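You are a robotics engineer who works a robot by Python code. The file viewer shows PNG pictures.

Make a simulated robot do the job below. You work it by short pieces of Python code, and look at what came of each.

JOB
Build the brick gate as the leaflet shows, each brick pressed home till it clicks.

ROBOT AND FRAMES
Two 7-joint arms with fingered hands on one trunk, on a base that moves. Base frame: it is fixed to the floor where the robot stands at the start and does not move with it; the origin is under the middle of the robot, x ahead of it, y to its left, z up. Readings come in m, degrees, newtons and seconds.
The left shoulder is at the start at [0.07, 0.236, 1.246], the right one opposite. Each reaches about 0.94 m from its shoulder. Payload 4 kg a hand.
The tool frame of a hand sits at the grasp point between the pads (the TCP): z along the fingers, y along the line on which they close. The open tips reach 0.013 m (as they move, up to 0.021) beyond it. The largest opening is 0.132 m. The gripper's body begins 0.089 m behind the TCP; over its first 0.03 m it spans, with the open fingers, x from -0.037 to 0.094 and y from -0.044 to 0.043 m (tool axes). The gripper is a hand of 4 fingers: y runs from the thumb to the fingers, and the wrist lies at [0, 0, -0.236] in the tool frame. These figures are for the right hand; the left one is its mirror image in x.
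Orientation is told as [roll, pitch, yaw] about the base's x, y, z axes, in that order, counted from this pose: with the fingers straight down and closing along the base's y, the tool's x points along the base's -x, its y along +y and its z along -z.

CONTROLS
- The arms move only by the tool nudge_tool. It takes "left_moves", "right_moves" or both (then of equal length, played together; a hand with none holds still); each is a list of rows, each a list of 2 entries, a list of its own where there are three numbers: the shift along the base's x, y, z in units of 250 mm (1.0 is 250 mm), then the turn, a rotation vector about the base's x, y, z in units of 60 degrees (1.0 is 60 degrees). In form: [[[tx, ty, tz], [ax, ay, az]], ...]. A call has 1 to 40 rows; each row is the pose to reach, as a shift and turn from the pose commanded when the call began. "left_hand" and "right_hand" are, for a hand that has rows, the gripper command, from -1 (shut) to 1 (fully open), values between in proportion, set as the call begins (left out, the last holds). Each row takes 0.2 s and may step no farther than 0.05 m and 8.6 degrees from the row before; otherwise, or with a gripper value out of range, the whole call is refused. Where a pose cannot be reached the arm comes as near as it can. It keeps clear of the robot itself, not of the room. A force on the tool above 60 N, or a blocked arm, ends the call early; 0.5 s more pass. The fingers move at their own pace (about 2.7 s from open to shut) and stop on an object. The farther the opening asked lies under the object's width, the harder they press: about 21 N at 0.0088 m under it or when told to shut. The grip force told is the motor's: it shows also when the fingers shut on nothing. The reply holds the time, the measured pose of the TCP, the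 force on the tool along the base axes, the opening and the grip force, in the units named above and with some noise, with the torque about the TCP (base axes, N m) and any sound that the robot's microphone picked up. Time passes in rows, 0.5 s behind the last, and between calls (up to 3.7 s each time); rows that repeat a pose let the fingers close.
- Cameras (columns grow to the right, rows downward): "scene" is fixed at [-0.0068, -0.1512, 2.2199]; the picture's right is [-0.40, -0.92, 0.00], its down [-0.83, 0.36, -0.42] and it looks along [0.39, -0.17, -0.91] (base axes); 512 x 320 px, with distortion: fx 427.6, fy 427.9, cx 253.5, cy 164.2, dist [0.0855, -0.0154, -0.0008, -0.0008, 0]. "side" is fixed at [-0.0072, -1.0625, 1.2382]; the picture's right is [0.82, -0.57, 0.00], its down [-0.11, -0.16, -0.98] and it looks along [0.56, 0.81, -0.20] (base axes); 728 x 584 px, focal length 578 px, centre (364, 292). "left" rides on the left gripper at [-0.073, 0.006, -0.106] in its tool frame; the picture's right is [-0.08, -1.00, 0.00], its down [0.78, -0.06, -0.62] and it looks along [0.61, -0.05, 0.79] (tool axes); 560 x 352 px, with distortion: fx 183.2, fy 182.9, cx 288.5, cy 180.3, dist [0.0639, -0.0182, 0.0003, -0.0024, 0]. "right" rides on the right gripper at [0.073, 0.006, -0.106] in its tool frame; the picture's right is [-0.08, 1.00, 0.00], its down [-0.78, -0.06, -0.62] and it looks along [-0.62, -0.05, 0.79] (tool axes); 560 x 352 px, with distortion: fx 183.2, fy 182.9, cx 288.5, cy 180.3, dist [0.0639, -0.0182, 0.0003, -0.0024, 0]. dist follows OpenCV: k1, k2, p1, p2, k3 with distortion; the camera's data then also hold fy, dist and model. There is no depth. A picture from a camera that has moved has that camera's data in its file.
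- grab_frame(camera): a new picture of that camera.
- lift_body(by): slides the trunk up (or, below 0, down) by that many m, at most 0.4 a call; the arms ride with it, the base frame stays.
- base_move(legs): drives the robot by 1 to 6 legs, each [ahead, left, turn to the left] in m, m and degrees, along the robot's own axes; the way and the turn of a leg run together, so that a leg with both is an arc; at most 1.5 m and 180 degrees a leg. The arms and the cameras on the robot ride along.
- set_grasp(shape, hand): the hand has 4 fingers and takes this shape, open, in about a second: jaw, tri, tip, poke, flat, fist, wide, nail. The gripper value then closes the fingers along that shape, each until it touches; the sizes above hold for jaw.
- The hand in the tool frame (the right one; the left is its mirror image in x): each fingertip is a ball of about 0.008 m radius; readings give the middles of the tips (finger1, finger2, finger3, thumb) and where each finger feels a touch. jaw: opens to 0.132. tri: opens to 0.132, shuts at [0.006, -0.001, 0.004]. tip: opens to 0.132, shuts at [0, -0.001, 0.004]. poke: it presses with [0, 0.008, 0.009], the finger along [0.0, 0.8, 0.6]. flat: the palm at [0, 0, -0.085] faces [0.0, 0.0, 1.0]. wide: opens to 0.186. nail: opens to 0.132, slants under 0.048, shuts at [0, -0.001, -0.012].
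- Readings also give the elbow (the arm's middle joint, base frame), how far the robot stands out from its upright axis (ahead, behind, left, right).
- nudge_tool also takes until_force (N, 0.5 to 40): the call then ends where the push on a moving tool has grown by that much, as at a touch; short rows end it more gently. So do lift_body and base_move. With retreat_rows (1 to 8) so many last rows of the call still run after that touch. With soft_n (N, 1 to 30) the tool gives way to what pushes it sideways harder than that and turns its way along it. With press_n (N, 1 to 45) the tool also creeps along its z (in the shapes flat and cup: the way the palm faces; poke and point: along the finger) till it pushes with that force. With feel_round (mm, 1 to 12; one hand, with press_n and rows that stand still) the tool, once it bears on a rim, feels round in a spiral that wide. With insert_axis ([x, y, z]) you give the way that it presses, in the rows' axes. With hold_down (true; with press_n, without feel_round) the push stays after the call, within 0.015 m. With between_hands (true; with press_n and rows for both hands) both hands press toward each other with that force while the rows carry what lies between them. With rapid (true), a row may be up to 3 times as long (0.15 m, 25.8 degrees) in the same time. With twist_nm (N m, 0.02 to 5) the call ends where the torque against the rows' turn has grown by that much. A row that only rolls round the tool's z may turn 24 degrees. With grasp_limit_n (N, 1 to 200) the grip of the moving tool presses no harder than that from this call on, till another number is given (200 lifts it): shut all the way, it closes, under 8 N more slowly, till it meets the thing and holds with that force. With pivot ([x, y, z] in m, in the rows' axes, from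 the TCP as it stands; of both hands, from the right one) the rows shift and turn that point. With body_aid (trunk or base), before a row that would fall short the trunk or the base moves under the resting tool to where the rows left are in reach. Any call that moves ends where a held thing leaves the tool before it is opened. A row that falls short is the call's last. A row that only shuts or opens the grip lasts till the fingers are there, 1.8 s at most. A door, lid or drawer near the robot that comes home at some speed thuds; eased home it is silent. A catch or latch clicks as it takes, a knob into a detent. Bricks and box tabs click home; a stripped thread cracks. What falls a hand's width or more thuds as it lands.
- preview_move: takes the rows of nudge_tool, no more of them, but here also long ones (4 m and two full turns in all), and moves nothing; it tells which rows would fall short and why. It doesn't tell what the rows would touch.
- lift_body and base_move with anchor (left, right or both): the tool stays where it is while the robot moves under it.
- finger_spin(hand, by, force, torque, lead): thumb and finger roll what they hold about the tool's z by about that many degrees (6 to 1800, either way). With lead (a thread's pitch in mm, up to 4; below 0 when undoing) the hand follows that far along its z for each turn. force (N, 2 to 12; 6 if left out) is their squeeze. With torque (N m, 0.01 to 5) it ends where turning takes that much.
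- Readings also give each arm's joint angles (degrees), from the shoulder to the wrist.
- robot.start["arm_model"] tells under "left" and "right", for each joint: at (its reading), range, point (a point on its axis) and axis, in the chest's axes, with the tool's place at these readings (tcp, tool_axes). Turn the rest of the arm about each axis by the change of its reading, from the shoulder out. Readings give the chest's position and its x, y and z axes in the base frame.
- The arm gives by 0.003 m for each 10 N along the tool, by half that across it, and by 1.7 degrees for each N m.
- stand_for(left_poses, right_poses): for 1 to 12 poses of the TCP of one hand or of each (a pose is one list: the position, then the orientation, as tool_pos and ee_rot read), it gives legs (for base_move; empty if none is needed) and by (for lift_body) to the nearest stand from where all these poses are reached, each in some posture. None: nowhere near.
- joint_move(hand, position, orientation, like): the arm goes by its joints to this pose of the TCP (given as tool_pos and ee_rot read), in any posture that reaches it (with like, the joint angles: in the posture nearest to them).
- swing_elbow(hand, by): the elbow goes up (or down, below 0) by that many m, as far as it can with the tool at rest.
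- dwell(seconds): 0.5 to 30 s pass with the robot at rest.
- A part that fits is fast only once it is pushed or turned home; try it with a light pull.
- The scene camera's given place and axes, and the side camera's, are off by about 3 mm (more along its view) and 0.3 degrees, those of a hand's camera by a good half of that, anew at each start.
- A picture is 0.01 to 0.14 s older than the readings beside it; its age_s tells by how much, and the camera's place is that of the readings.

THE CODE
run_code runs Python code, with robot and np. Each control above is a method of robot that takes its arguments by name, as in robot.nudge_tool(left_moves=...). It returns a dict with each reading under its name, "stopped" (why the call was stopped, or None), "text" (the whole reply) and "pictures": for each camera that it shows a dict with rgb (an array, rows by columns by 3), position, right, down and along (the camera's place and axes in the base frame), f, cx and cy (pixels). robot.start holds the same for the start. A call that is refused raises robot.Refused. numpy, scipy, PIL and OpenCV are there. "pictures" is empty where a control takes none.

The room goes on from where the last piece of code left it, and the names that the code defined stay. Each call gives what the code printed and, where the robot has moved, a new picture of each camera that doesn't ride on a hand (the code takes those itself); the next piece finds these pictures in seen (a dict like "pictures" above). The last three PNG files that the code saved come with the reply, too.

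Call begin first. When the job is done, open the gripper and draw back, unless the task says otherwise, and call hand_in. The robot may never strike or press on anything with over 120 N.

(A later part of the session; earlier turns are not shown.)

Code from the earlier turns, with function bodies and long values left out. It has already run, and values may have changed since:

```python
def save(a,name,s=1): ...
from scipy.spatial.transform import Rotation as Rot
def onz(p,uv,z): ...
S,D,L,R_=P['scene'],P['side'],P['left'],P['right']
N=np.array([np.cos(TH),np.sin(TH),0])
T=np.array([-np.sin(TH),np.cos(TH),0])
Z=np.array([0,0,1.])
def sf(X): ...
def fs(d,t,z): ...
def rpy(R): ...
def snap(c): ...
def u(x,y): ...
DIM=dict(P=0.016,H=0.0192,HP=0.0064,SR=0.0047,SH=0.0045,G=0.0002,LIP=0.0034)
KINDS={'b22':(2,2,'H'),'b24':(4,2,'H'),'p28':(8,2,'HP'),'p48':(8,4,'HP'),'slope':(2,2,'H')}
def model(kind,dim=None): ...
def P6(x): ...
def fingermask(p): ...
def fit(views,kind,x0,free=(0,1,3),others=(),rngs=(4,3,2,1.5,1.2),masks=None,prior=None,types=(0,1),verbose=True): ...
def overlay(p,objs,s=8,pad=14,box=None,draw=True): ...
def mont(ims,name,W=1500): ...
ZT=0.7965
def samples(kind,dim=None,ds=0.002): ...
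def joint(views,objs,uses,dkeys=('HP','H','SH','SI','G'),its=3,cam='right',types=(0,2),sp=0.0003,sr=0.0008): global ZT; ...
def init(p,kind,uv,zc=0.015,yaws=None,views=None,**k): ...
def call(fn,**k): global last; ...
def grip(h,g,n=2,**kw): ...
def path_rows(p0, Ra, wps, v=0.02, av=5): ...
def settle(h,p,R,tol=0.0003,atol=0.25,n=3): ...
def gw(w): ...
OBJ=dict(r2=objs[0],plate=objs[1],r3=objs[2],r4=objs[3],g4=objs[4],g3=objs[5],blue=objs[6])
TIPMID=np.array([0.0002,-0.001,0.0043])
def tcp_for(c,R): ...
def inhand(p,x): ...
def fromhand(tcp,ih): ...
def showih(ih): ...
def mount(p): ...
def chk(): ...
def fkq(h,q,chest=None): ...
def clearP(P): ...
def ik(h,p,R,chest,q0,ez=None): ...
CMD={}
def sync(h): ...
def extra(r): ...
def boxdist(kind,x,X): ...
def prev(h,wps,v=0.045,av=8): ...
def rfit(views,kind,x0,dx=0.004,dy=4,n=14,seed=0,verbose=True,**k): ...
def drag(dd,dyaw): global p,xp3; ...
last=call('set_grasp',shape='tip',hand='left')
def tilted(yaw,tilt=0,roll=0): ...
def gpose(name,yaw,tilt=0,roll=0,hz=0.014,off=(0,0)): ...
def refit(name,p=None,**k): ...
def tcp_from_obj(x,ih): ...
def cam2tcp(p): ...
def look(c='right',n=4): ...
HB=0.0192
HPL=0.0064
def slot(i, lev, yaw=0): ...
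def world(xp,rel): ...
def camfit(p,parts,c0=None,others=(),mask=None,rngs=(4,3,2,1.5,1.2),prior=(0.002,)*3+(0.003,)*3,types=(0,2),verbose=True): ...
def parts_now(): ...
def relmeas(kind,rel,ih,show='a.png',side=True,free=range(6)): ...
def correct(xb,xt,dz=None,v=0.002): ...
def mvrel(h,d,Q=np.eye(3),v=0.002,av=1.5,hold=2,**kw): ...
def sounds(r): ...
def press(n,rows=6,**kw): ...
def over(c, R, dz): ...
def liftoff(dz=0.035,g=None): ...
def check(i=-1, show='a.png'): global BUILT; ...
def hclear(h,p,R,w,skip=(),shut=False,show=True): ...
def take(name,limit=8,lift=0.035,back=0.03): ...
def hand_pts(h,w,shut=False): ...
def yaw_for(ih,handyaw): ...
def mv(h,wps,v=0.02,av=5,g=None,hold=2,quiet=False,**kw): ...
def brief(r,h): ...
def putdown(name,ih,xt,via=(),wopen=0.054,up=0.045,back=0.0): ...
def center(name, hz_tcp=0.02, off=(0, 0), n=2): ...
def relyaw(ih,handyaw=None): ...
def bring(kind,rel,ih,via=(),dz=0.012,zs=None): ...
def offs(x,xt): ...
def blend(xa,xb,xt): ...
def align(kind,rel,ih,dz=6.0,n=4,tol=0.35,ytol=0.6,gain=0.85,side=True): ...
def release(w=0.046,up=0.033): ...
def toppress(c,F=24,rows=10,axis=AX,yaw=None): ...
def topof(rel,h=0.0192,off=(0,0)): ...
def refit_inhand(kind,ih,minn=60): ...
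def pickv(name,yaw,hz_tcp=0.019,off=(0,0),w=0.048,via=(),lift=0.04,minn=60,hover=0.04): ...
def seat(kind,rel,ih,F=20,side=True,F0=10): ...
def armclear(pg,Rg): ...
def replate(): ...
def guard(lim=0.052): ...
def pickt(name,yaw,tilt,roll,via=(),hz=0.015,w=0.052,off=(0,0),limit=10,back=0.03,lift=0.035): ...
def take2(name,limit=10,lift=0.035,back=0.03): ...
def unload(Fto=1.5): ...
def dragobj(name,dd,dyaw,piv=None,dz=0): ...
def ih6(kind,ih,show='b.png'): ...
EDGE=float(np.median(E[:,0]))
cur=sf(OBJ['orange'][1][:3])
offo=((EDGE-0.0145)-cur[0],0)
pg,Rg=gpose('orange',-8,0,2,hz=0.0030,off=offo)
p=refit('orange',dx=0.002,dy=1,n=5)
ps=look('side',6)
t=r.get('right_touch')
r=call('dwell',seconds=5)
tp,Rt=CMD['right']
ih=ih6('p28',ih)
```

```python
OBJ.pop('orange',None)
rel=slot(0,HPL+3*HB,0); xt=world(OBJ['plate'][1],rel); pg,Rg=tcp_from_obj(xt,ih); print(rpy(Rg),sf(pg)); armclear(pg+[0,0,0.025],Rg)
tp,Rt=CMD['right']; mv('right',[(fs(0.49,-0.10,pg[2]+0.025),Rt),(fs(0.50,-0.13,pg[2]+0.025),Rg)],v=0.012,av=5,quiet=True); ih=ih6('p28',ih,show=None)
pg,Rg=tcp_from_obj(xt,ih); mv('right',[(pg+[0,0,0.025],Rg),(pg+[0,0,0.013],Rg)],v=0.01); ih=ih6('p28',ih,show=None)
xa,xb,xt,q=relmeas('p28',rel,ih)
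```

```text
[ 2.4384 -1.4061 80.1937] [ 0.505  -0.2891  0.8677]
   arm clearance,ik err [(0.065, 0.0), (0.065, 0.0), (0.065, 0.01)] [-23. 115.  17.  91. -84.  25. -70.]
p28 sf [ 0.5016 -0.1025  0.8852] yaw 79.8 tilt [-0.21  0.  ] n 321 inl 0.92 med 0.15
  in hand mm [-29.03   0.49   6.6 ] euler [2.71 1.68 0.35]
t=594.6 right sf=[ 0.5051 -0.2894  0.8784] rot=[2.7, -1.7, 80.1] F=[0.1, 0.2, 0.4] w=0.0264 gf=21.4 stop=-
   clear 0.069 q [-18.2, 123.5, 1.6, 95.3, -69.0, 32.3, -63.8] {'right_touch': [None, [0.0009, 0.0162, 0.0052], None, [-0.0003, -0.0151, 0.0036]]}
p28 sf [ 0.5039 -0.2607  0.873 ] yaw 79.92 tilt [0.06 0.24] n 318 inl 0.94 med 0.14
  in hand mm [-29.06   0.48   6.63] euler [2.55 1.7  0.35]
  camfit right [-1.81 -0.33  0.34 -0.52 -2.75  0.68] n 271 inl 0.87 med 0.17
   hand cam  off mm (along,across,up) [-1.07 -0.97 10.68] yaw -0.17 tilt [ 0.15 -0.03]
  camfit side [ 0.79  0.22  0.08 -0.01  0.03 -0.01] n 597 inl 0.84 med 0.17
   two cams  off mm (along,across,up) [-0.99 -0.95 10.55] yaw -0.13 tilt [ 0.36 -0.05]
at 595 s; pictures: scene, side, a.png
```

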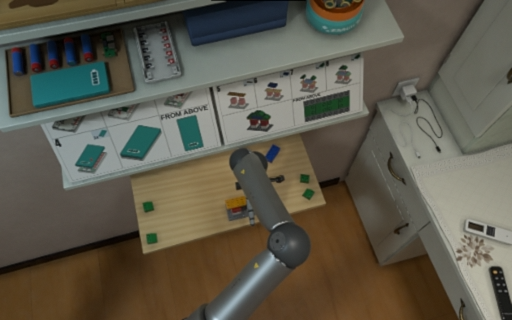

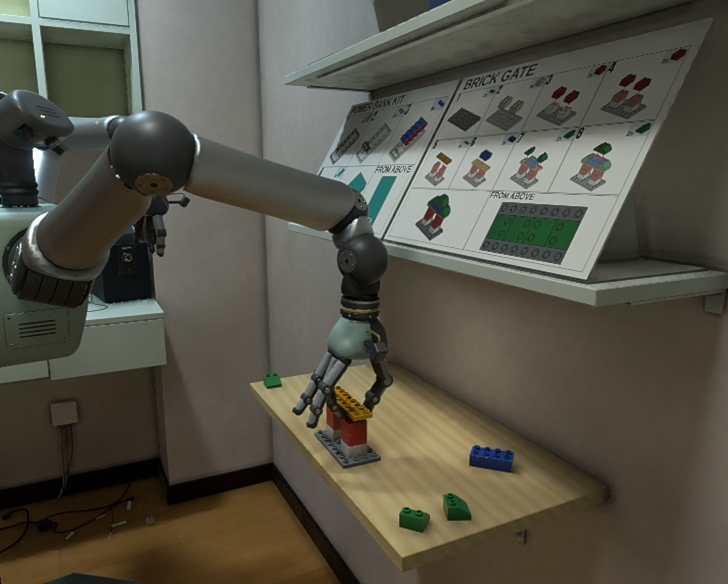

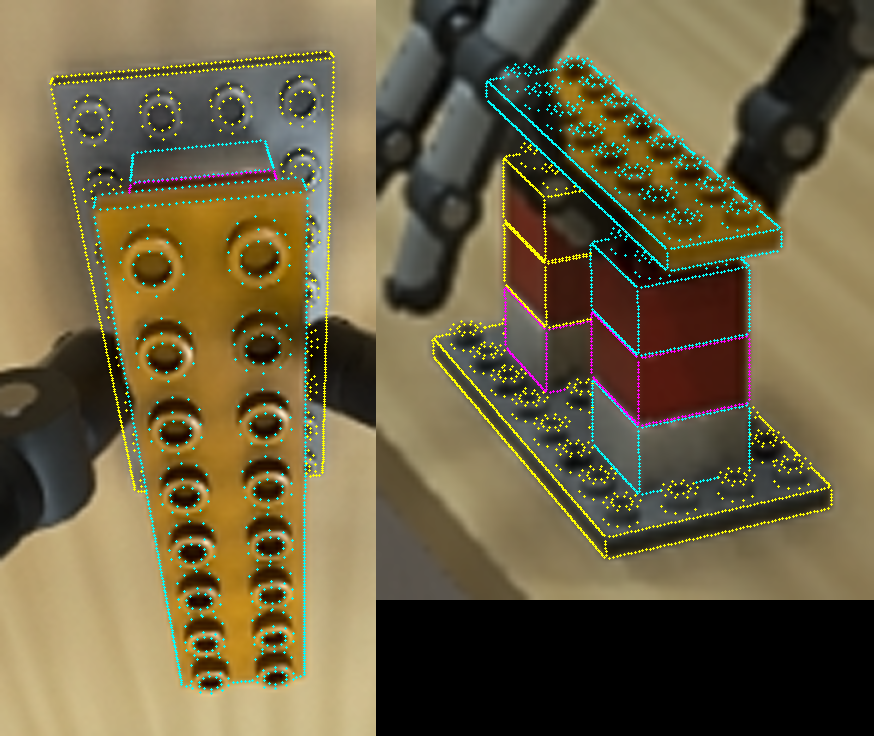

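```python
o=align('p28',rel,ih,ytol=0.3,tol=0.4,gain=0.7,n=5); assert np.abs(o[:2]).max()<0.7 and abs(o[3])<0.6
r=mvrel('right',[0,0,-0.008],v=0.0008,until_force=4); assert r['stopped']
xa,xb,xt,q=relmeas('p28',rel,ih)
```

```text
camfit right [-1.78 -0.34  0.34 -0.56 -2.87  0.76] n 271 inl 0.89 med 0.16
   hand cam  off mm (along,across,up) [-1.07 -0.96 10.68] yaw -0.18 tilt [ 0.15 -0.03]
  camfit side [ 0.79  0.22  0.08 -0.01  0.03 -0.01] n 597 inl 0.83 med 0.17
   two cams  off mm (along,across,up) [-1.01 -0.97 10.57] yaw -0.15 tilt [ 0.15 -0.03]
  => off [-1.02 -0.96 10.57 -0.16]
  camfit right [-1.46  0.64  0.58 -2.21 -2.38  0.8 ] n 259 inl 0.89 med 0.2
   hand cam  off mm (along,across,up) [-0.09 -0.84  6.68] yaw -0.18 tilt [ 0.07 -0.06]
  camfit side [ 0.81  0.25  0.13 -0.    0.03 -0.01] n 587 inl 0.84 med 0.16
   two cams  off mm (along,across,up) [ 0.1  -0.84  6.38] yaw -0.15 tilt [ 0.07 -0.06]
  => off [ 0.06 -0.84  6.38 -0.17]
  camfit right [-0.43 -0.12  0.58 -0.26 -1.57  1.11] n 279 inl 0.87 med 0.15
   hand cam  off mm (along,across,up) [-0.05 -0.27  6.36] yaw -0.24 tilt [0.2  0.04]
  camfit side [ 0.81  0.24  0.14 -0.    0.03 -0.01] n 575 inl 0.84 med 0.16
   two cams  off mm (along,across,up) [ 0.15 -0.27  6.05] yaw -0.19 tilt [0.2  0.04]
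  => off [ 0.1  -0.27  6.05 -0.21]
t=599.9 right sf=[ 0.5042 -0.2893  0.8724] rot=[2.6, -1.6, 80.0] F=[0.3, -1.5, 6.5] w=0.0214 gf=20.8 stop=stopped in row 11 (right hand): the force on the tool changed by as mu
   clear 0.07 q [-18.8, 123.0, 1.6, 95.6, -68.3, 31.5, -63.4] {'right_touch': [None, [0.0014, 0.0141, 0.0113], None, [0.0009, -0.0164, 0.0113]], 'heard': 'pop, click'}
  camfit right [ 2.31 -0.41  0.7  -1.36 -1.    7.05] n 253 inl 0.83 med 0.19
   hand cam  off mm (along,across,up) [-0.12  1.97  3.88] yaw 0.16 tilt [0.2  0.06]
  camfit side [-1.79  0.63  0.16  0.02  0.01  0.03] n 570 inl 0.83 med 0.21
   two cams  off mm (along,across,up) [0.48 2.2  4.69] yaw 0.16 tilt [ 0.34 -2.28]
at 600 s; pictures: scene, side, a.png
```

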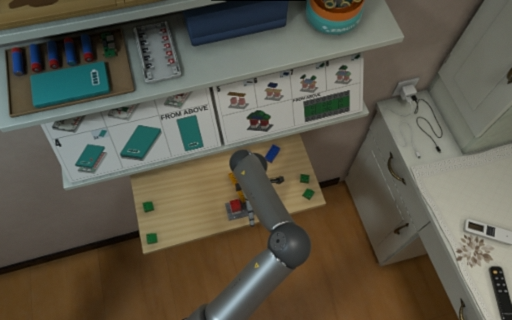

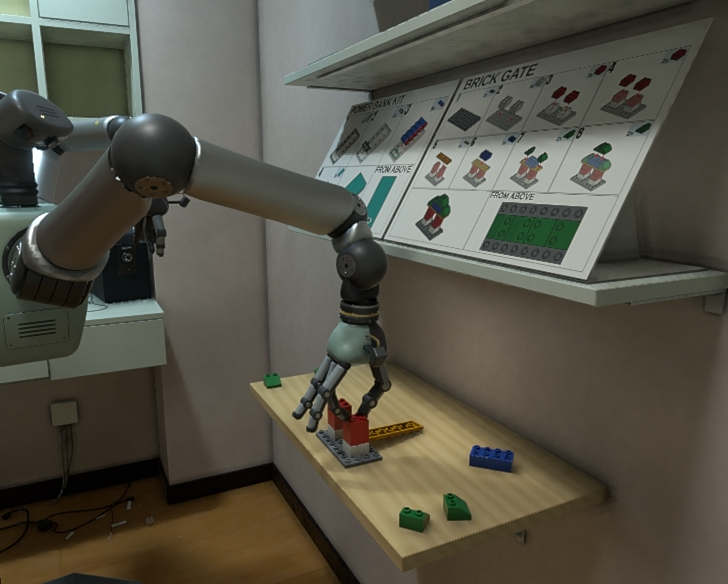

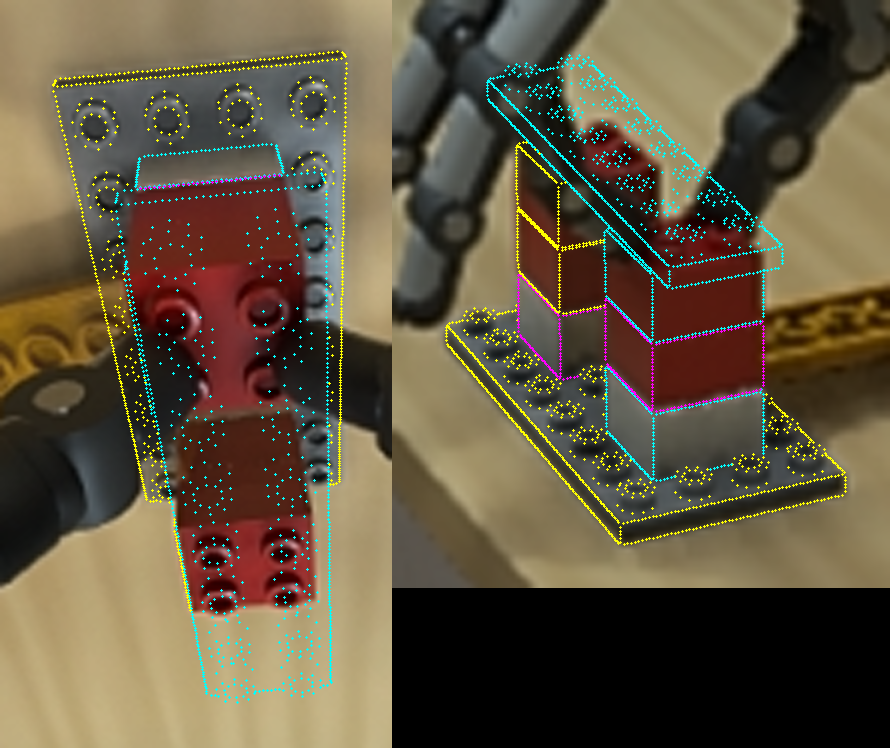

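```python
print(last['text'][-1200:])
r=grip('right',gw(0.05),n=3); print(extra(r)); sync('right'); r=mvrel('right',[0,0,0.04],v=0.006)
replate()
p=look(); ps=look('side',8)
mont([overlay(p,parts_now(),s=4,pad=20),overlay(ps,parts_now(),s=9,pad=12),overlay(ps,parts_now(),s=9,pad=12,draw=False)],'a.png',W=1900)
save(p['rgb'],'b.png',2.5)
```

```text
-0.0004, 0.036, 0.005], [0.0235, 0.1033, -0.0115], [0.0001, -0.0378, 0.0039]]
left_joint angles: [163.1, 47.5, -123.2, 128.0, -84.6, 50.7, -111.5]
left_elbow: [0.1892, 0.6704, 1.3306]
right_tool_pos: [0.459, -0.3567, 0.8724]
right_ee_rot: [2.6, -1.6, 80.0]
right_force: [0.3, -1.5, 6.5]
right_wrist_torque: [0.0, -0.08, -0.01]
right_gripper_width: 0.0214
right_gripper_force: 20.8
right_shape: tip
right_fingertips: [[0.0229, 0.0777, 0.0035], [-0.0005, 0.0144, 0.0036], [-0.0227, 0.0839, 0.0016], [0.0012, -0.0154, 0.0014]]
right_touch: [-, [0.0014, 0.0141, 0.0113], -, [0.0009, -0.0164, 0.0113]]
right_joint angles: [-18.8, 123.0, 1.6, 95.6, -68.3, 31.5, -63.4]
right_elbow: [0.1879, -0.3277, 1.2607]
right joints allow a turn about the tool's z of: [240.0, -120.0]
trunk travel left (down, up): [-0.57, 0.37]
robot x, y, heading: [0.0278, 0.1995, 0.1]
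stands out: [0.498, 0.288, 0.553, 0.658]
chest position: [0.0293, 0.199, 1.0893]
chest axes: [[1.0, -0.0016, -0.0018], [0.0016, 1.0, 0.0002], [0.0018, -0.0002, 1.0]]
heard: pop, click
stopped in row 11 (right hand): the force on the tool changed by as much as was asked; the commanded pose now lies on the row's line, as far along as the tool got
{}
t=604.4 right sf=[ 0.504  -0.29    0.9087] rot=[2.6, -1.6, 80.1] F=[0.5, 0.0, -0.2] w=0.0505 gf=0.1 stop=-
   clear 0.069 q [-15.3, 128.2, -1.5, 95.2, -67.8, 37.3, -63.8] {}
  plate moved [ 1.69 -1.22  0.    0.81] [ 0.507  -0.2608  0.7977] 80.78
at 604 s; pictures: scene, side, a.png, b.png
```

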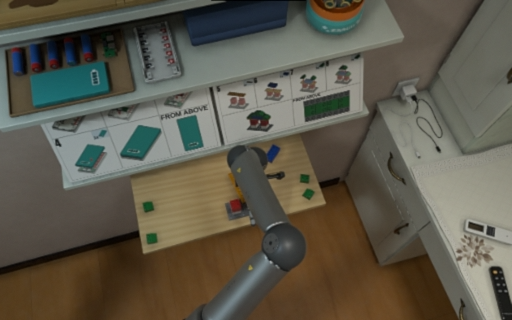

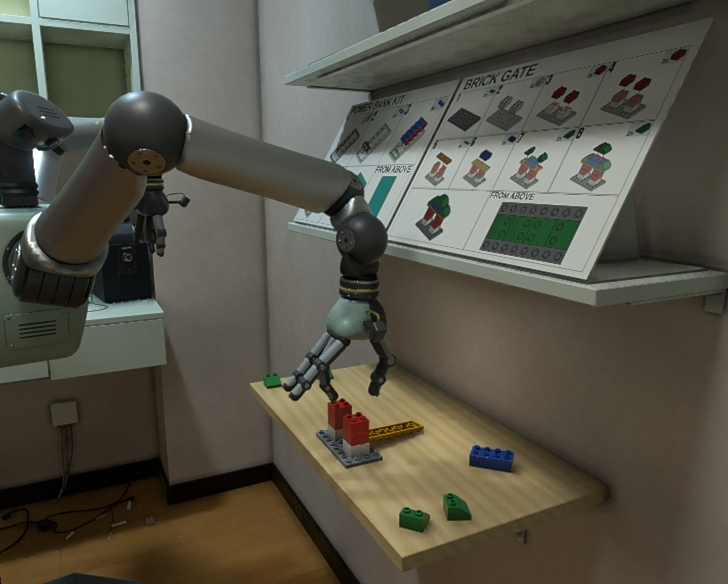

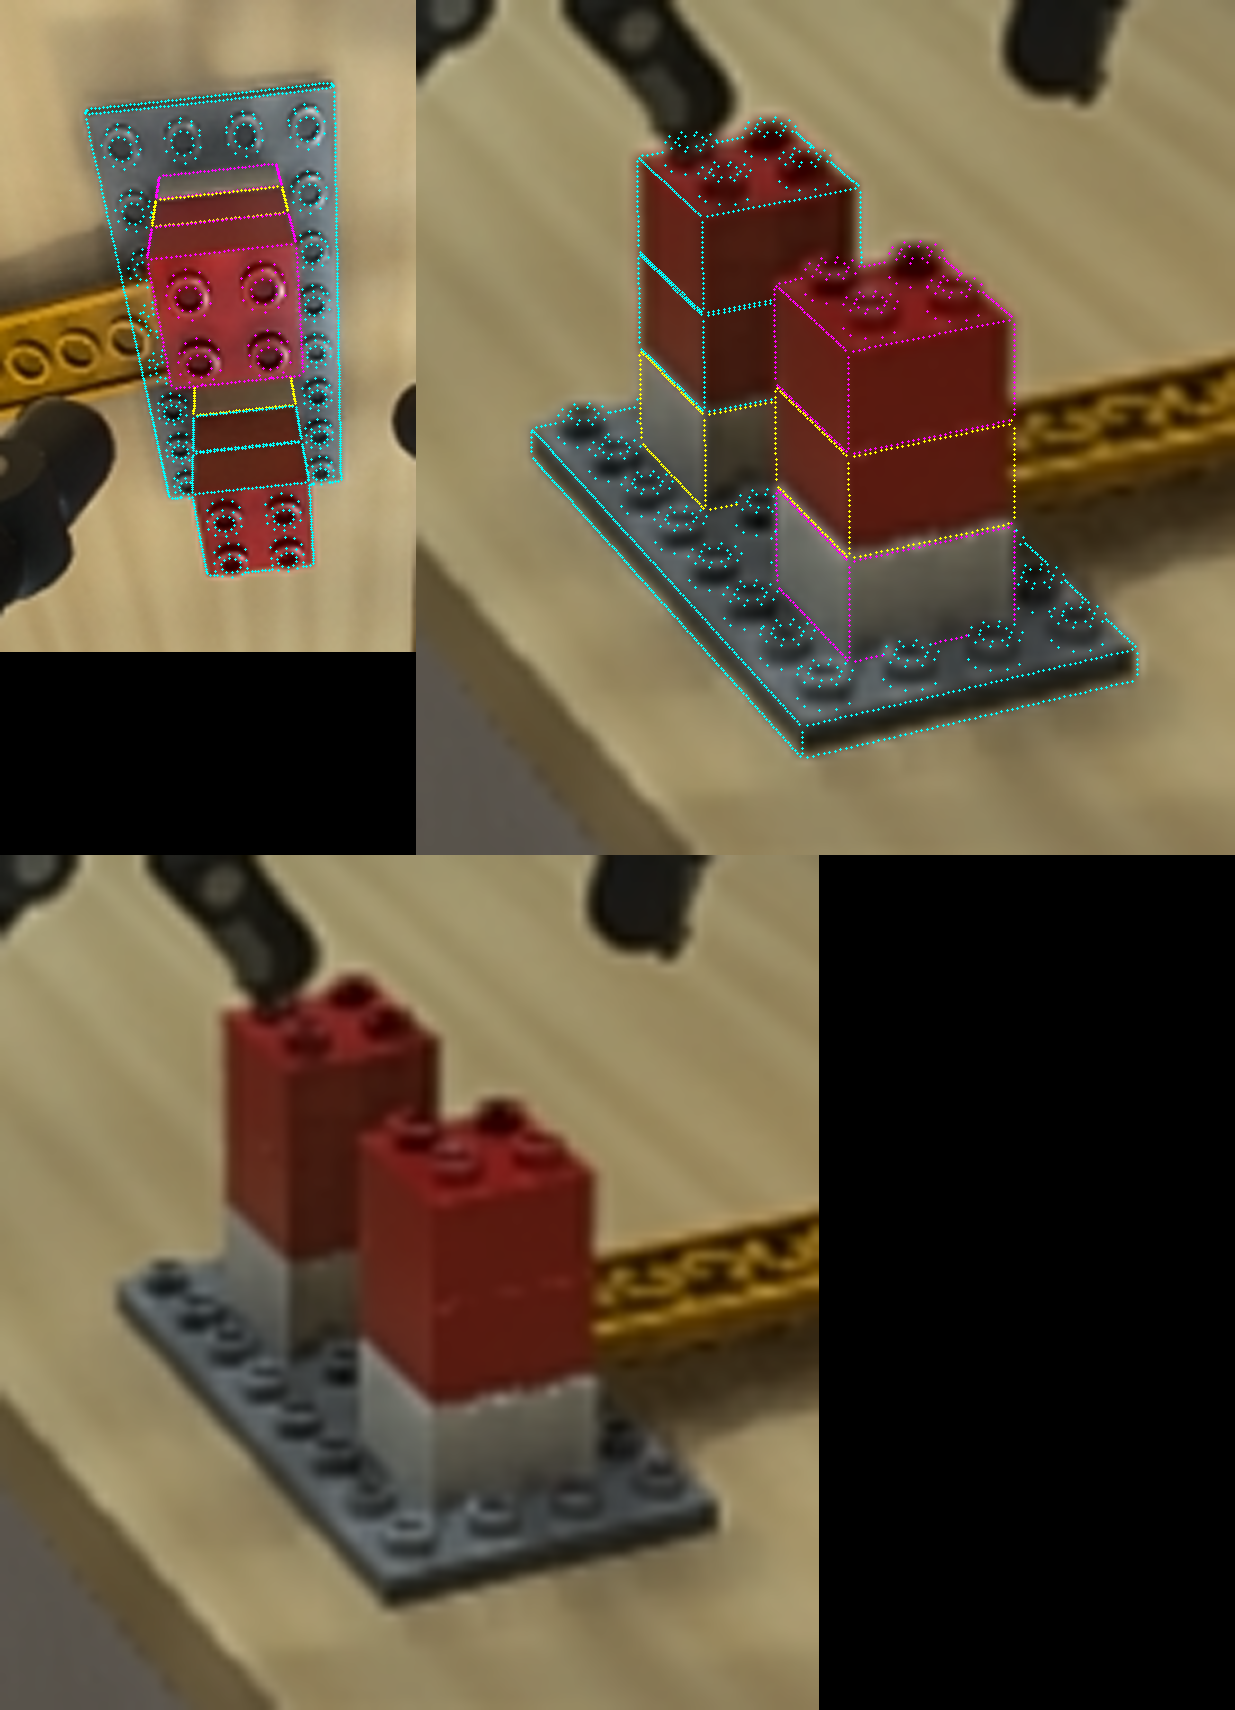

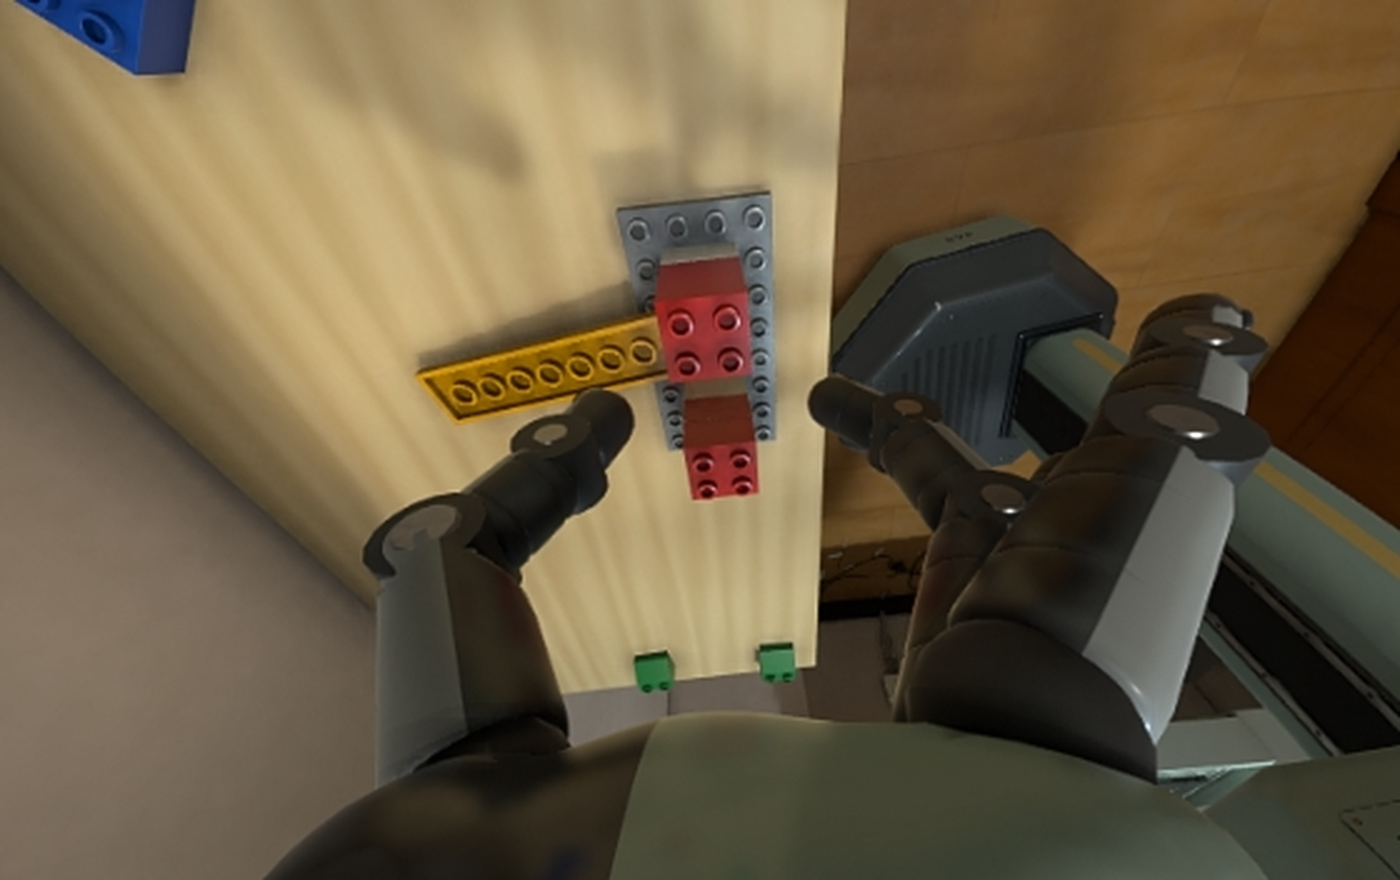

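```python
KINDS['p28u']=(8,2,'HP')
_model=model
def model(kind,dim=None):
    m=_model(kind,dim)
    if kind=='p28u': m['st']=np.zeros((0,2))
    return m
c=onz(p,[u(418,371),u(459,423)],ZT+0.011); c2=onz(p,[u(652,317),u(662,381)],ZT+0.018); print(sf(c),sf(c2))
e0=c.mean(0); ax=c2.mean(0)-e0; ax/=np.linalg.norm(ax); cen=e0+ax*0.064-[0,0,0.006]; yw=np.degrees(np.arctan2(ax[1],ax[0])); 
tv=np.cross(ax,Z); tv=tv/np.linalg.norm(tv)*np.degrees(np.arcsin(ax[2]))
xo=np.r_[cen,yw,tv[:2]]
xo,_=fit([p,ps],'p28u',xo,free=range(6),others=parts_now(),masks=[fingermask(p),None],types=(0,))
OBJ['orange']=('p28u',xo); Ro,to=P6(xo); print('ends',sf(to+Ro@[0.064,0,0]),sf(to+Ro@[-0.064,0,0]))
mont([overlay(p,[('p28u',xo)],s=6,pad=20),overlay(ps,[('p28u',xo)],s=8,pad=20)],'a.png')
r=toppress(topof(slot(-32,HPL+2*HB)),F=24,rows=10)
liftoff(0.025)
```

```text
[[ 0.6459 -0.2688  0.8087]
 [ 0.6419 -0.2374  0.8087]] [[ 0.5303 -0.2849  0.8157]
 [ 0.5323 -0.2522  0.8157]]
p28u sf [ 0.5819 -0.2621  0.8076] yaw 181.3 tilt [-1.23  5.15] n 294 inl 0.84 med 0.21
ends [ 0.519  -0.2723  0.8134] [ 0.6448 -0.2518  0.8019]
  camfit right [ 0.02 -0.18  0.24 -0.9  -0.6   0.62] n 645 inl 0.9 med 0.16
  over: shift [  1.2  -3.1 -14.7]
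  camfit right [ 0.3  -0.42  0.83 -0.94 -1.12  1.65] n 458 inl 0.88 med 0.17
  over: shift [ 0.4 -0.1 -7.2]
t=613.1 right sf=[ 0.5063 -0.2926  0.8817] rot=[-0.3, 0.0, 81.4] F=[-0.3, -0.3, 1.4] w=0.0 gf=21.3 stop=stopped in row 9 (right hand): the force on the tool changed by as muc
   clear 0.079 q [-13.9, 124.8, -2.8, 99.0, -64.8, 30.0, -62.0] {}
t=615.2 right sf=[ 0.5083 -0.2919  0.881 ] rot=[-0.9, 0.3, 81.5] F=[-0.7, 0.0, 23.8] w=0.0 gf=21.1 stop=-
    [-0.47, -0.95, 20.1] [0.0, -0.05, 0.02] {} SOUND []
   resync; off by [-2.8 -2.  -2.1] 0.6
t=617.7 right sf=[ 0.5058 -0.2943  0.9039] rot=[-0.3, 0.1, 81.4] F=[-0.7, 0.8, 1.2] w=0.0 gf=21.1 stop=-
   clear 0.079 q [-12.1, 126.5, -3.0, 98.2, -66.4, 32.5, -63.1] {}
at 618 s; pictures: scene, side, a.png
```

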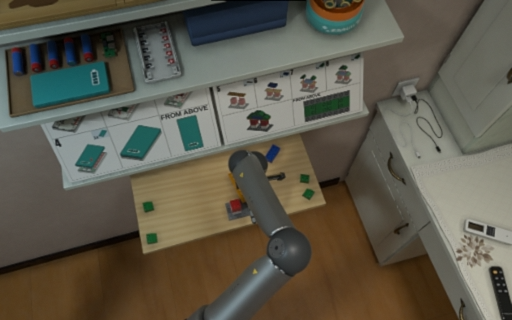

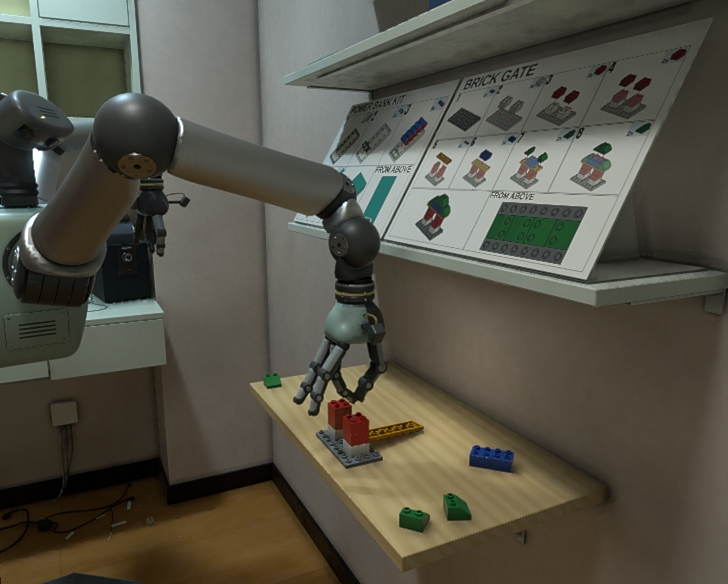

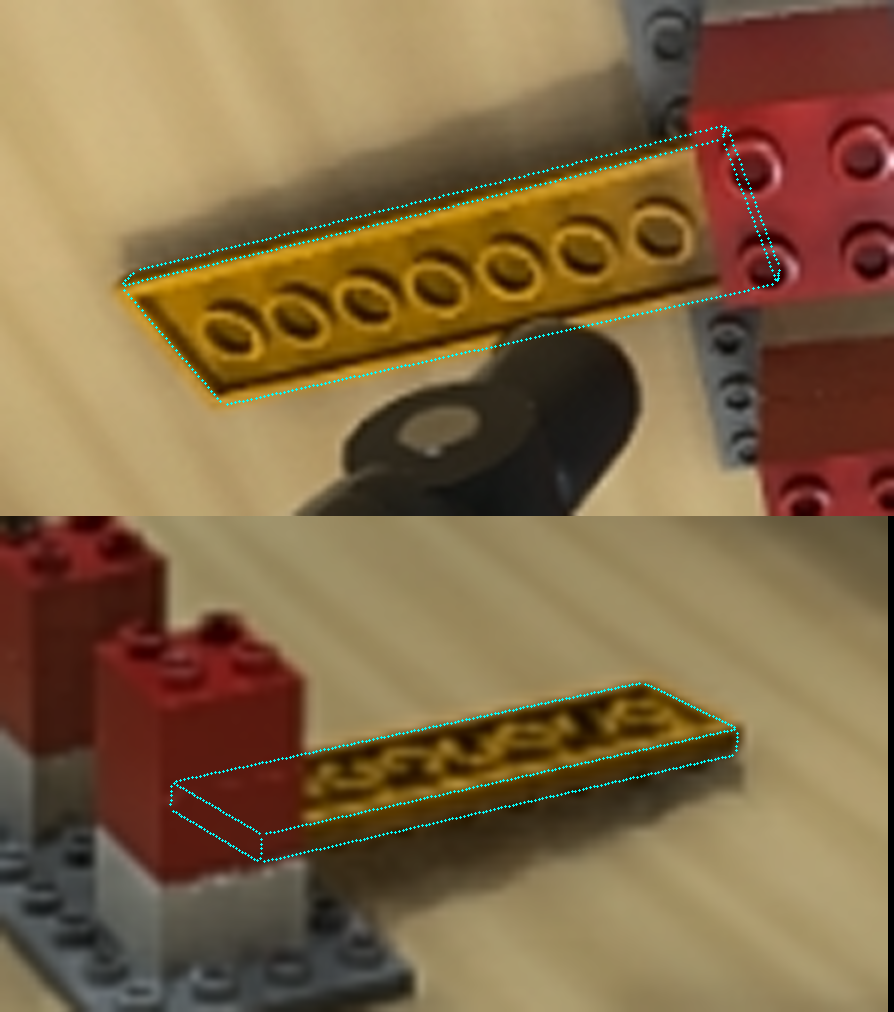

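```python
grip('right',gw(0.046),n=3)
def orange_pinch(off,tilt,roll):
    x=OBJ['orange'][1]; Ro,to=P6(x); R=tilted(x[3],tilt,roll); return tcp_for(to+Ro@[off,0,0.0029],R),R
for off,tl in [(0.028,8),(0.028,14),(0.02,12)]:
    pg,Rg=orange_pinch(off,tl,2); print(off,tl,sf(pg)); hclear('right',pg,Rg,0.046,skip=['orange'],shut=True); armclear(pg,Rg); armclear(pg+[0,0,0.06],Rg)
def horiz(phi,alpha=0):
    # fingers along +N, alpha below level; phi=0: camera up
    R=tilted(172,90-alpha); return Rot.from_rotvec(np.radians(phi)*N).as_matrix()@R
print(horiz(0))
for back in (0,0.12,0.22):
  for dz in (0,-0.12):
    ch=np.array(last['chest position'])+[-back*0.99,back*0.14,dz]
    for phi,q7 in ((0,-120),(90,-30),(180,60)):
      for sg in (1,):
        best=None
        for q0 in ([-30,125,10,120,-30,-40,q7],[-50,110,40,130,0,-70,q7],[-10,100,-10,130,-60,-50,q7]):
            q,e,P=ik('right',fs(0.43,-0.06,0.81),horiz(-phi),ch,np.array(q0,float))
            if best is None or e<best[1]: best=(q,e,P)
        print(back,dz,phi,best[0].round(0),round(best[1],2),best[2][3].round(2))
print('wall behind',onz(L,[(320,226),(345,230)],0.0),onz(L,[(205,209),(232,212)],0.0))
```

```text
0.028 8 [ 0.554  -0.2674  0.8173]
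   hand clearance mm [('plate', 1), ('gate', 1), ('table', 5), ('blue', 57)]
   arm clearance,ik err [(0.08, 0.0), (0.075, 0.0), (0.071, 0.0)] [ -40.  106.   34.   96.  -75.    7. -163.]
   arm clearance,ik err [(0.059, 0.0), (0.059, 0.0), (0.059, 0.0)] [ -36.  107.   39.   95.  -84.   10. -165.]
0.028 14 [ 0.5536 -0.2675  0.8172]
   hand clearance mm [('plate', 2), ('gate', 2), ('table', 5), ('blue', 59)]
   arm clearance,ik err [(0.105, 0.0), (0.102, 0.0), (0.099, 0.0)] [ -22.  103.   16.  102.  -68.    4. -162.]
   arm clearance,ik err [(0.083, 0.0), (0.083, 0.0), (0.083, 0.0)] [ -23.  102.   28.  101.  -80.    6. -164.]
0.02 12 [ 0.5616 -0.2662  0.8165]
   hand clearance mm [('table', 5), ('gate', 9), ('plate', 9), ('blue', 52)]
   arm clearance,ik err [(0.09, 0.0), (0.086, 0.0), (0.083, 0.0)] [ -33.  104.   27.   99.  -70.    6. -163.]
   arm clearance,ik err [(0.068, 0.0), (0.068, 0.0), (0.068, 0.0)] [ -35.  103.   41.   97.  -82.    7. -165.]
[[ 0.     -0.1392  0.9903]
 [-0.     -0.9903 -0.1392]
 [ 1.      0.     -0.    ]]
0 0 0 [  94.   54. -147.  144.  -63. -115.  -80.] 6.93 [ 0.31 -0.31  1.08]
0 0 90 [-54.  31. -12. 140.  40.   2.  12.] 0.0 [-0.13 -0.21  0.89]
0 0 180 [-53.  37. -16. 140.  46.   2. -77.] 0.0 [-0.11 -0.24  0.89]
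0 -0.12 0 [ -61.  147.    6.  144.  -41. -115.  -74.] 10.8 [ 0.37 -0.22  1.09]
0 -0.12 90 [-25.  69. -54. 144.  84.   5.  17.] 5.69 [ 0.05 -0.35  0.83]
0 -0.12 180 [-38. -23.  37. 144. -35.   8. -78.] 5.93 [-0.09  0.08  0.7 ]
0.12 0 0 [  96.   47. -147.  131.  -68. -115.  -68.] 1.87 [ 0.23 -0.26  1.09]
0.12 0 90 [-30.  37. -15. 130.  39. -13.  19.] 0.0 [-0.13 -0.22  0.83]
0.12 0 180 [-26.  45. -23. 129.  48. -15. -69.] 0.0 [-0.11 -0.26  0.85]
0.12 -0.12 0 [ -66.  123.   33.  144.  -77. -111.  -70.] 0.44 [ 0.18 -0.3   1.03]
0.12 -0.12 90 [ 29.  74. -84. 144.  84. -34.  19.] 0.39 [ 0.04 -0.34  0.86]
0.12 -0.12 180 [ 29.  74. -84. 144.  84. -34. -71.] 0.39 [ 0.04 -0.34  0.86]
0.22 0 0 [ -66.  147.   -7.  119.   71.  -65. -172.] 5.21 [ 0.16 -0.2   1.18]
0.22 0 90 [-11.  38. -18. 116.  33. -19.  25.] 0.0 [-0.14 -0.21  0.81]
0.22 0 180 [ -5.  48. -31. 116.  43. -22. -59.] 0.0 [-0.12 -0.25  0.84]
0.22 -0.12 0 [-61. 147.  22. 127. -84. -98. -41.] 0.08 [ 0.15 -0.18  1.09]
0.22 -0.12 90 [ -8.  36.  -6. 130.  21. -37.  24.] 0.0 [-0.13 -0.21  0.69]
0.22 -0.12 180 [ -4.  52. -19. 130.  35. -39. -60.] 0.0 [-0.11 -0.27  0.75]
wall behind [[-0.9711 -0.485   0.    ]
 [-1.0133 -0.7591  0.    ]] [[-0.7995  0.6476  0.    ]
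 [-0.8247  0.4019  0.    ]]
at 619 s; pictures: scene, side
```

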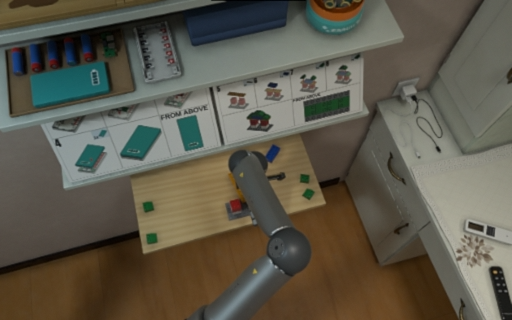

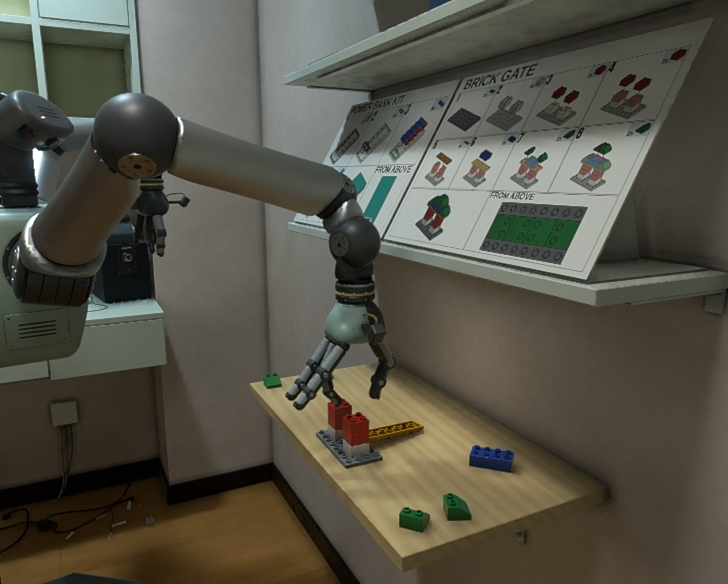

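```python
pg,Rg=orange_pinch(0.018,14,2)
mv('right',[(fs(0.506,-0.29,0.925),tilted(82)),(fs(0.51,-0.27,0.925),tilted(170,10,1)),(fs(0.555,-0.266,0.90),Rg)],av=7); guard()
mv('right',[(pg+[0,0,0.03],Rg)],v=0.008,until_force=4); guard()
def fitu(show='a.png',free=range(6),side=True):
    p=look(); ps=look('side',6); x0=OBJ['orange'][1]
    x,_=fit([p,ps] if side else [p],'p28u',x0,free=free,others=parts_now(),masks=[fingermask(p),None],types=(0,),prior=[.004,.004,.004,3,3,3]); print('   moved',((x-x0)*[1e3,1e3,1e3,1,1,1]).round(1))
    OBJ['orange']=('p28u',x); ih=inhand(p,x); showih(ih)
    mont([overlay(p,[('p28u',x)],s=3,pad=40),overlay(ps,[('p28u',x)],s=7,pad=20)],show,W=1800); return p,ih
p,ih=fitu()
```

```text
t=623.6 right sf=[ 0.5559 -0.2657  0.9002] rot=[1.9, 13.9, -178.9] F=[-0.5, 0.2, 0.3] w=0.0446 gf=0.0 stop=-
   clear 0.078 q [-8.9, 132.0, -11.7, 106.3, -42.4, 25.0, -148.7] {}
t=626.5 right sf=[ 0.5629 -0.2652  0.8466] rot=[1.9, 13.9, -179.0] F=[-0.3, 0.1, -0.1] w=0.0446 gf=0.0 stop=-
   clear 0.085 q [-16.2, 128.7, -10.3, 105.5, -39.0, 19.4, -148.4] {}
p28u sf [ 0.5832 -0.2629  0.8081] yaw 181.67 tilt [-1.97  5.74] n 289 inl 0.81 med 0.2
   moved [ 1.1 -1.   0.5  0.4 -0.7  0.6]
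  in hand mm [10.22 -2.49 39.84] euler [  0.56 -19.45  -1.27]
at 627 s; pictures: scene, side, a.png
```

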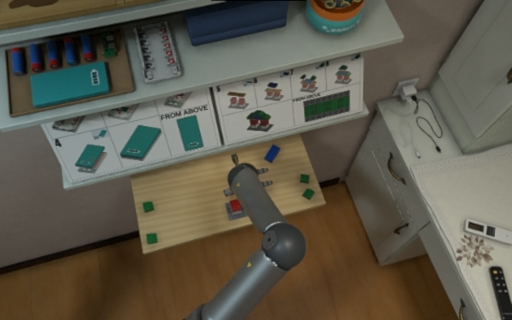

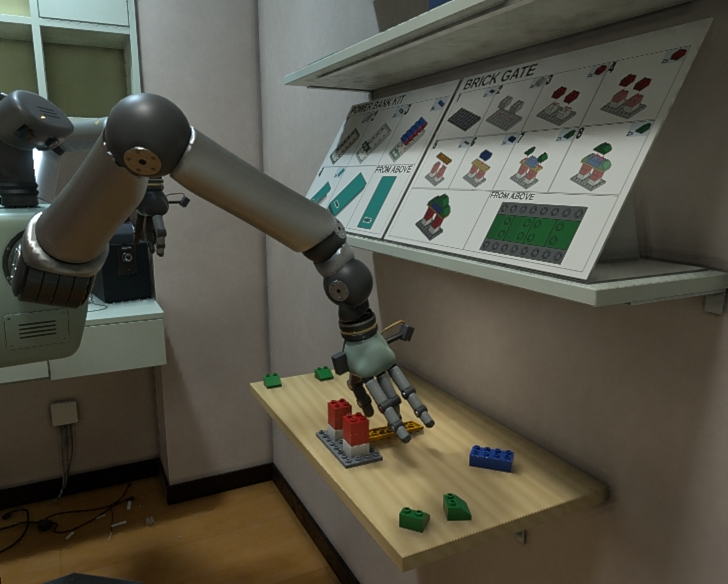

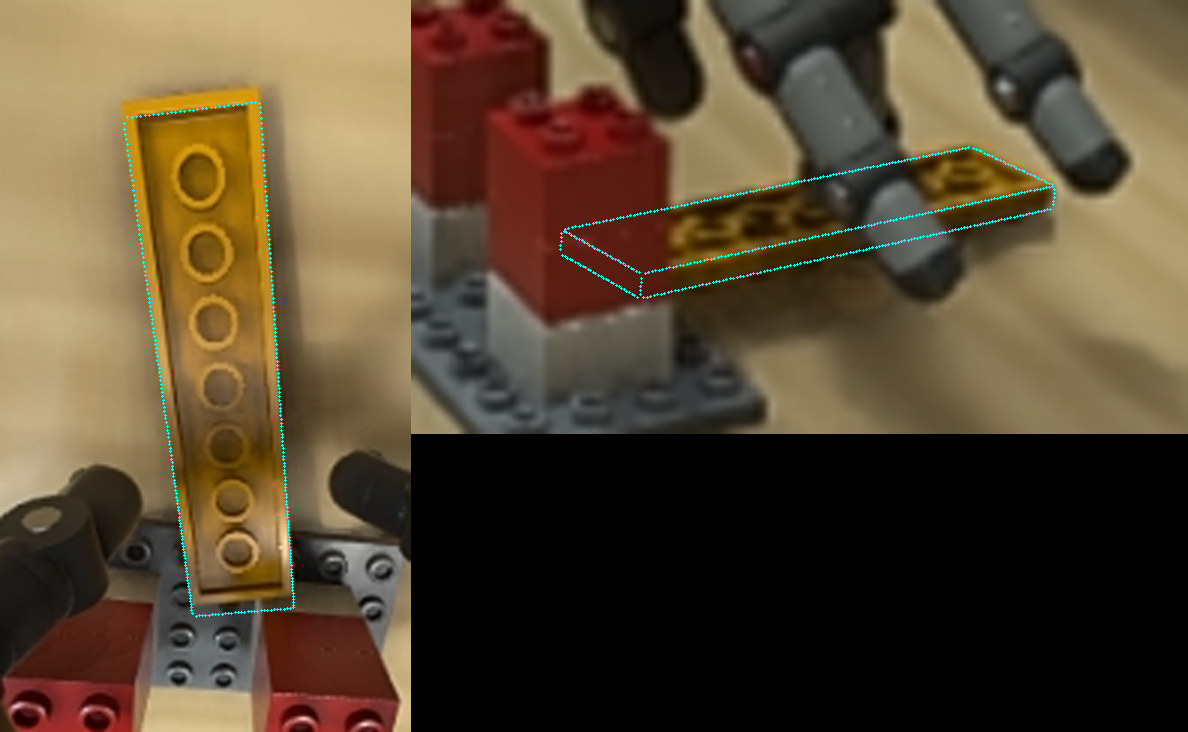

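```python
x=OBJ['orange'][1].copy(); x[:3]+=P6(x)[0]@[-0.002,0,0]; OBJ['orange']=('p28u',x)
pg,Rg=orange_pinch(0.019,14,1.5)
r=mv('right',[(pg,Rg)],v=0.004,until_force=3)
p,ih=fitu(); print('pinch point in plate frame',(ih[0].T@(TIPMID-ih[1])*1e3).round(1))
```

```text
t=629.1 right sf=[ 0.5647 -0.2663  0.8166] rot=[1.5, 14.0, -178.7] F=[-0.6, -0.1, 0.4] w=0.0446 gf=0.0 stop=-
   clear 0.096 q [-20.3, 126.6, -9.6, 104.5, -36.6, 17.0, -149.2] {}
p28u sf [ 0.5836 -0.2628  0.809 ] yaw 181.84 tilt [-5.29  5.67] n 311 inl 0.84 med 0.21
   moved [-1.5 -0.   1.1  0.2 -3.3 -0.1]
  in hand mm [15.03 -1.75  9.97] euler [ -3.34 -19.78  -0.73]
pinch point in plate frame [15.9  0.6  0.3]
at 629 s; pictures: scene, side, a.png
```

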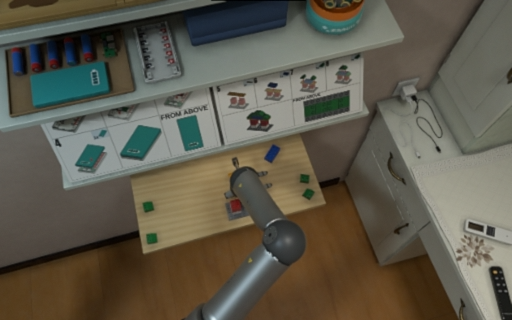

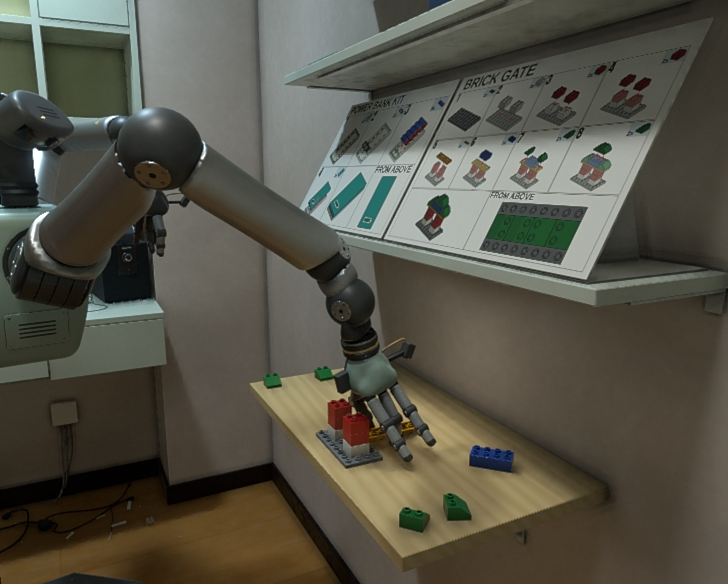

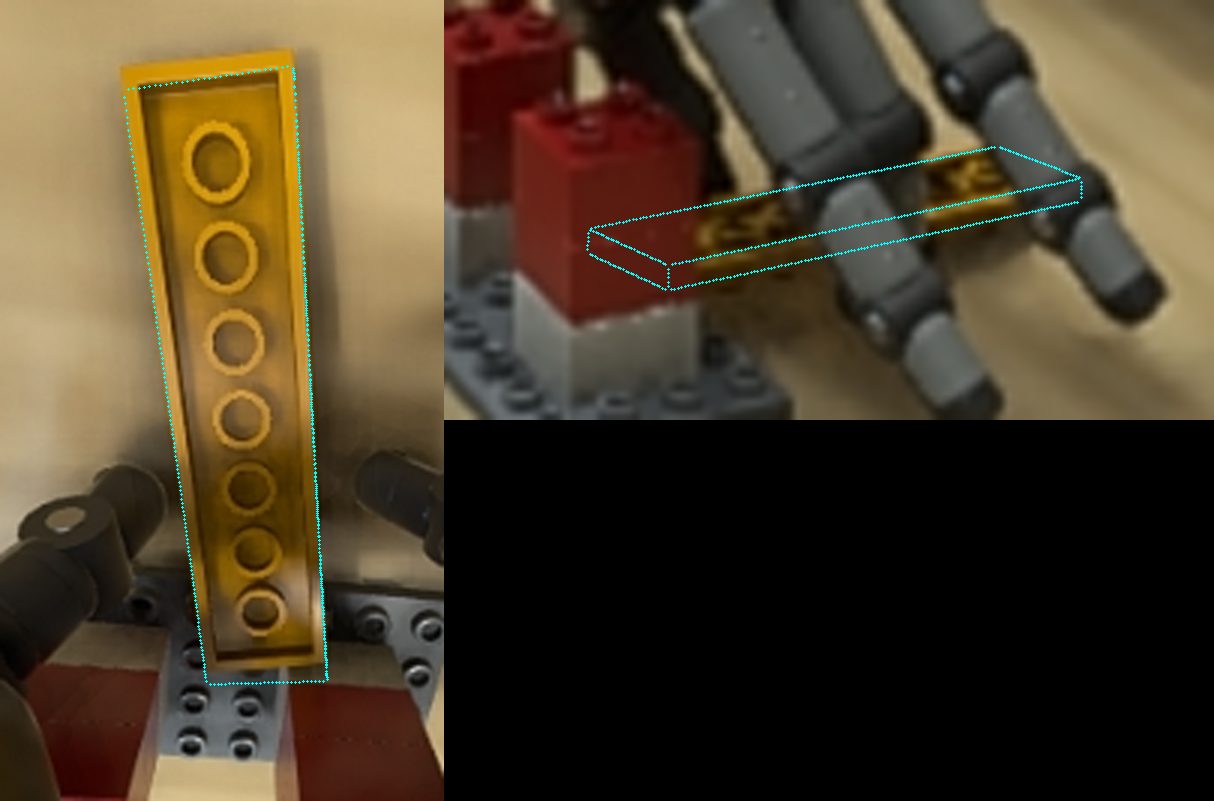

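```python
_samples=samples
def samples(kind,dim=None,ds=0.002):
    X,Tn,ty=_samples(kind,dim,ds)
    if kind!='p28u': return X,Tn,ty
    h=DIM['HP']; t=np.arange(14)*np.pi/7; cs=np.c_[np.cos(t),np.sin(t),0*t]; tn=np.c_[-np.sin(t),np.cos(t),0*t]; Xs=[X];Ts=[Tn];tys=[ty]
    for i in range(-3,4):
        Xs.append(np.array([i*0.016,0,h+0.0002])+0.0049*cs);Ts.append(tn);tys.append([2]*14)
    return np.concatenate(Xs),np.concatenate(Ts),np.concatenate(tys)
x0=np.r_[fs(0.5865,-0.2622,0.8076),181.5,0,5.6]
p=look(); best=None
for da in (-0.002,0,0.002):
    y=x0.copy(); y[:3]+=da*N
    x,n=fit([p],'p28u',y,free=range(6),masks=[fingermask(p)],rngs=(3,2,1.5,1.2),prior=[.004,.004,.004,3,1,1])
    if best is None or n>best[1]: best=(x,n)
x=best[0]; OBJ['orange']=('p28u',x); ih=inhand(p,x); print('pinch point in plate frame',(ih[0].T@(TIPMID-ih[1])*1e3).round(1),'cam tcp',sf(p['tcp'][0]))
mont([overlay(p,[('p28u',x)],s=5,pad=40)],'a.png')
```

```text
p28u sf [ 0.5839 -0.2624  0.8081] yaw 181.58 tilt [-0.45  5.82] n 169 inl 0.92 med 0.17
p28u sf [ 0.5867 -0.2619  0.8072] yaw 181.57 tilt [-0.12  5.67] n 252 inl 0.94 med 0.19
p28u sf [ 0.5867 -0.2619  0.8072] yaw 181.57 tilt [-0.12  5.67] n 252 inl 0.93 med 0.19
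pinch point in plate frame [19.3  0.9  1.8] cam tcp [ 0.5671 -0.2671  0.8151]
at 629 s; pictures: a.png
```

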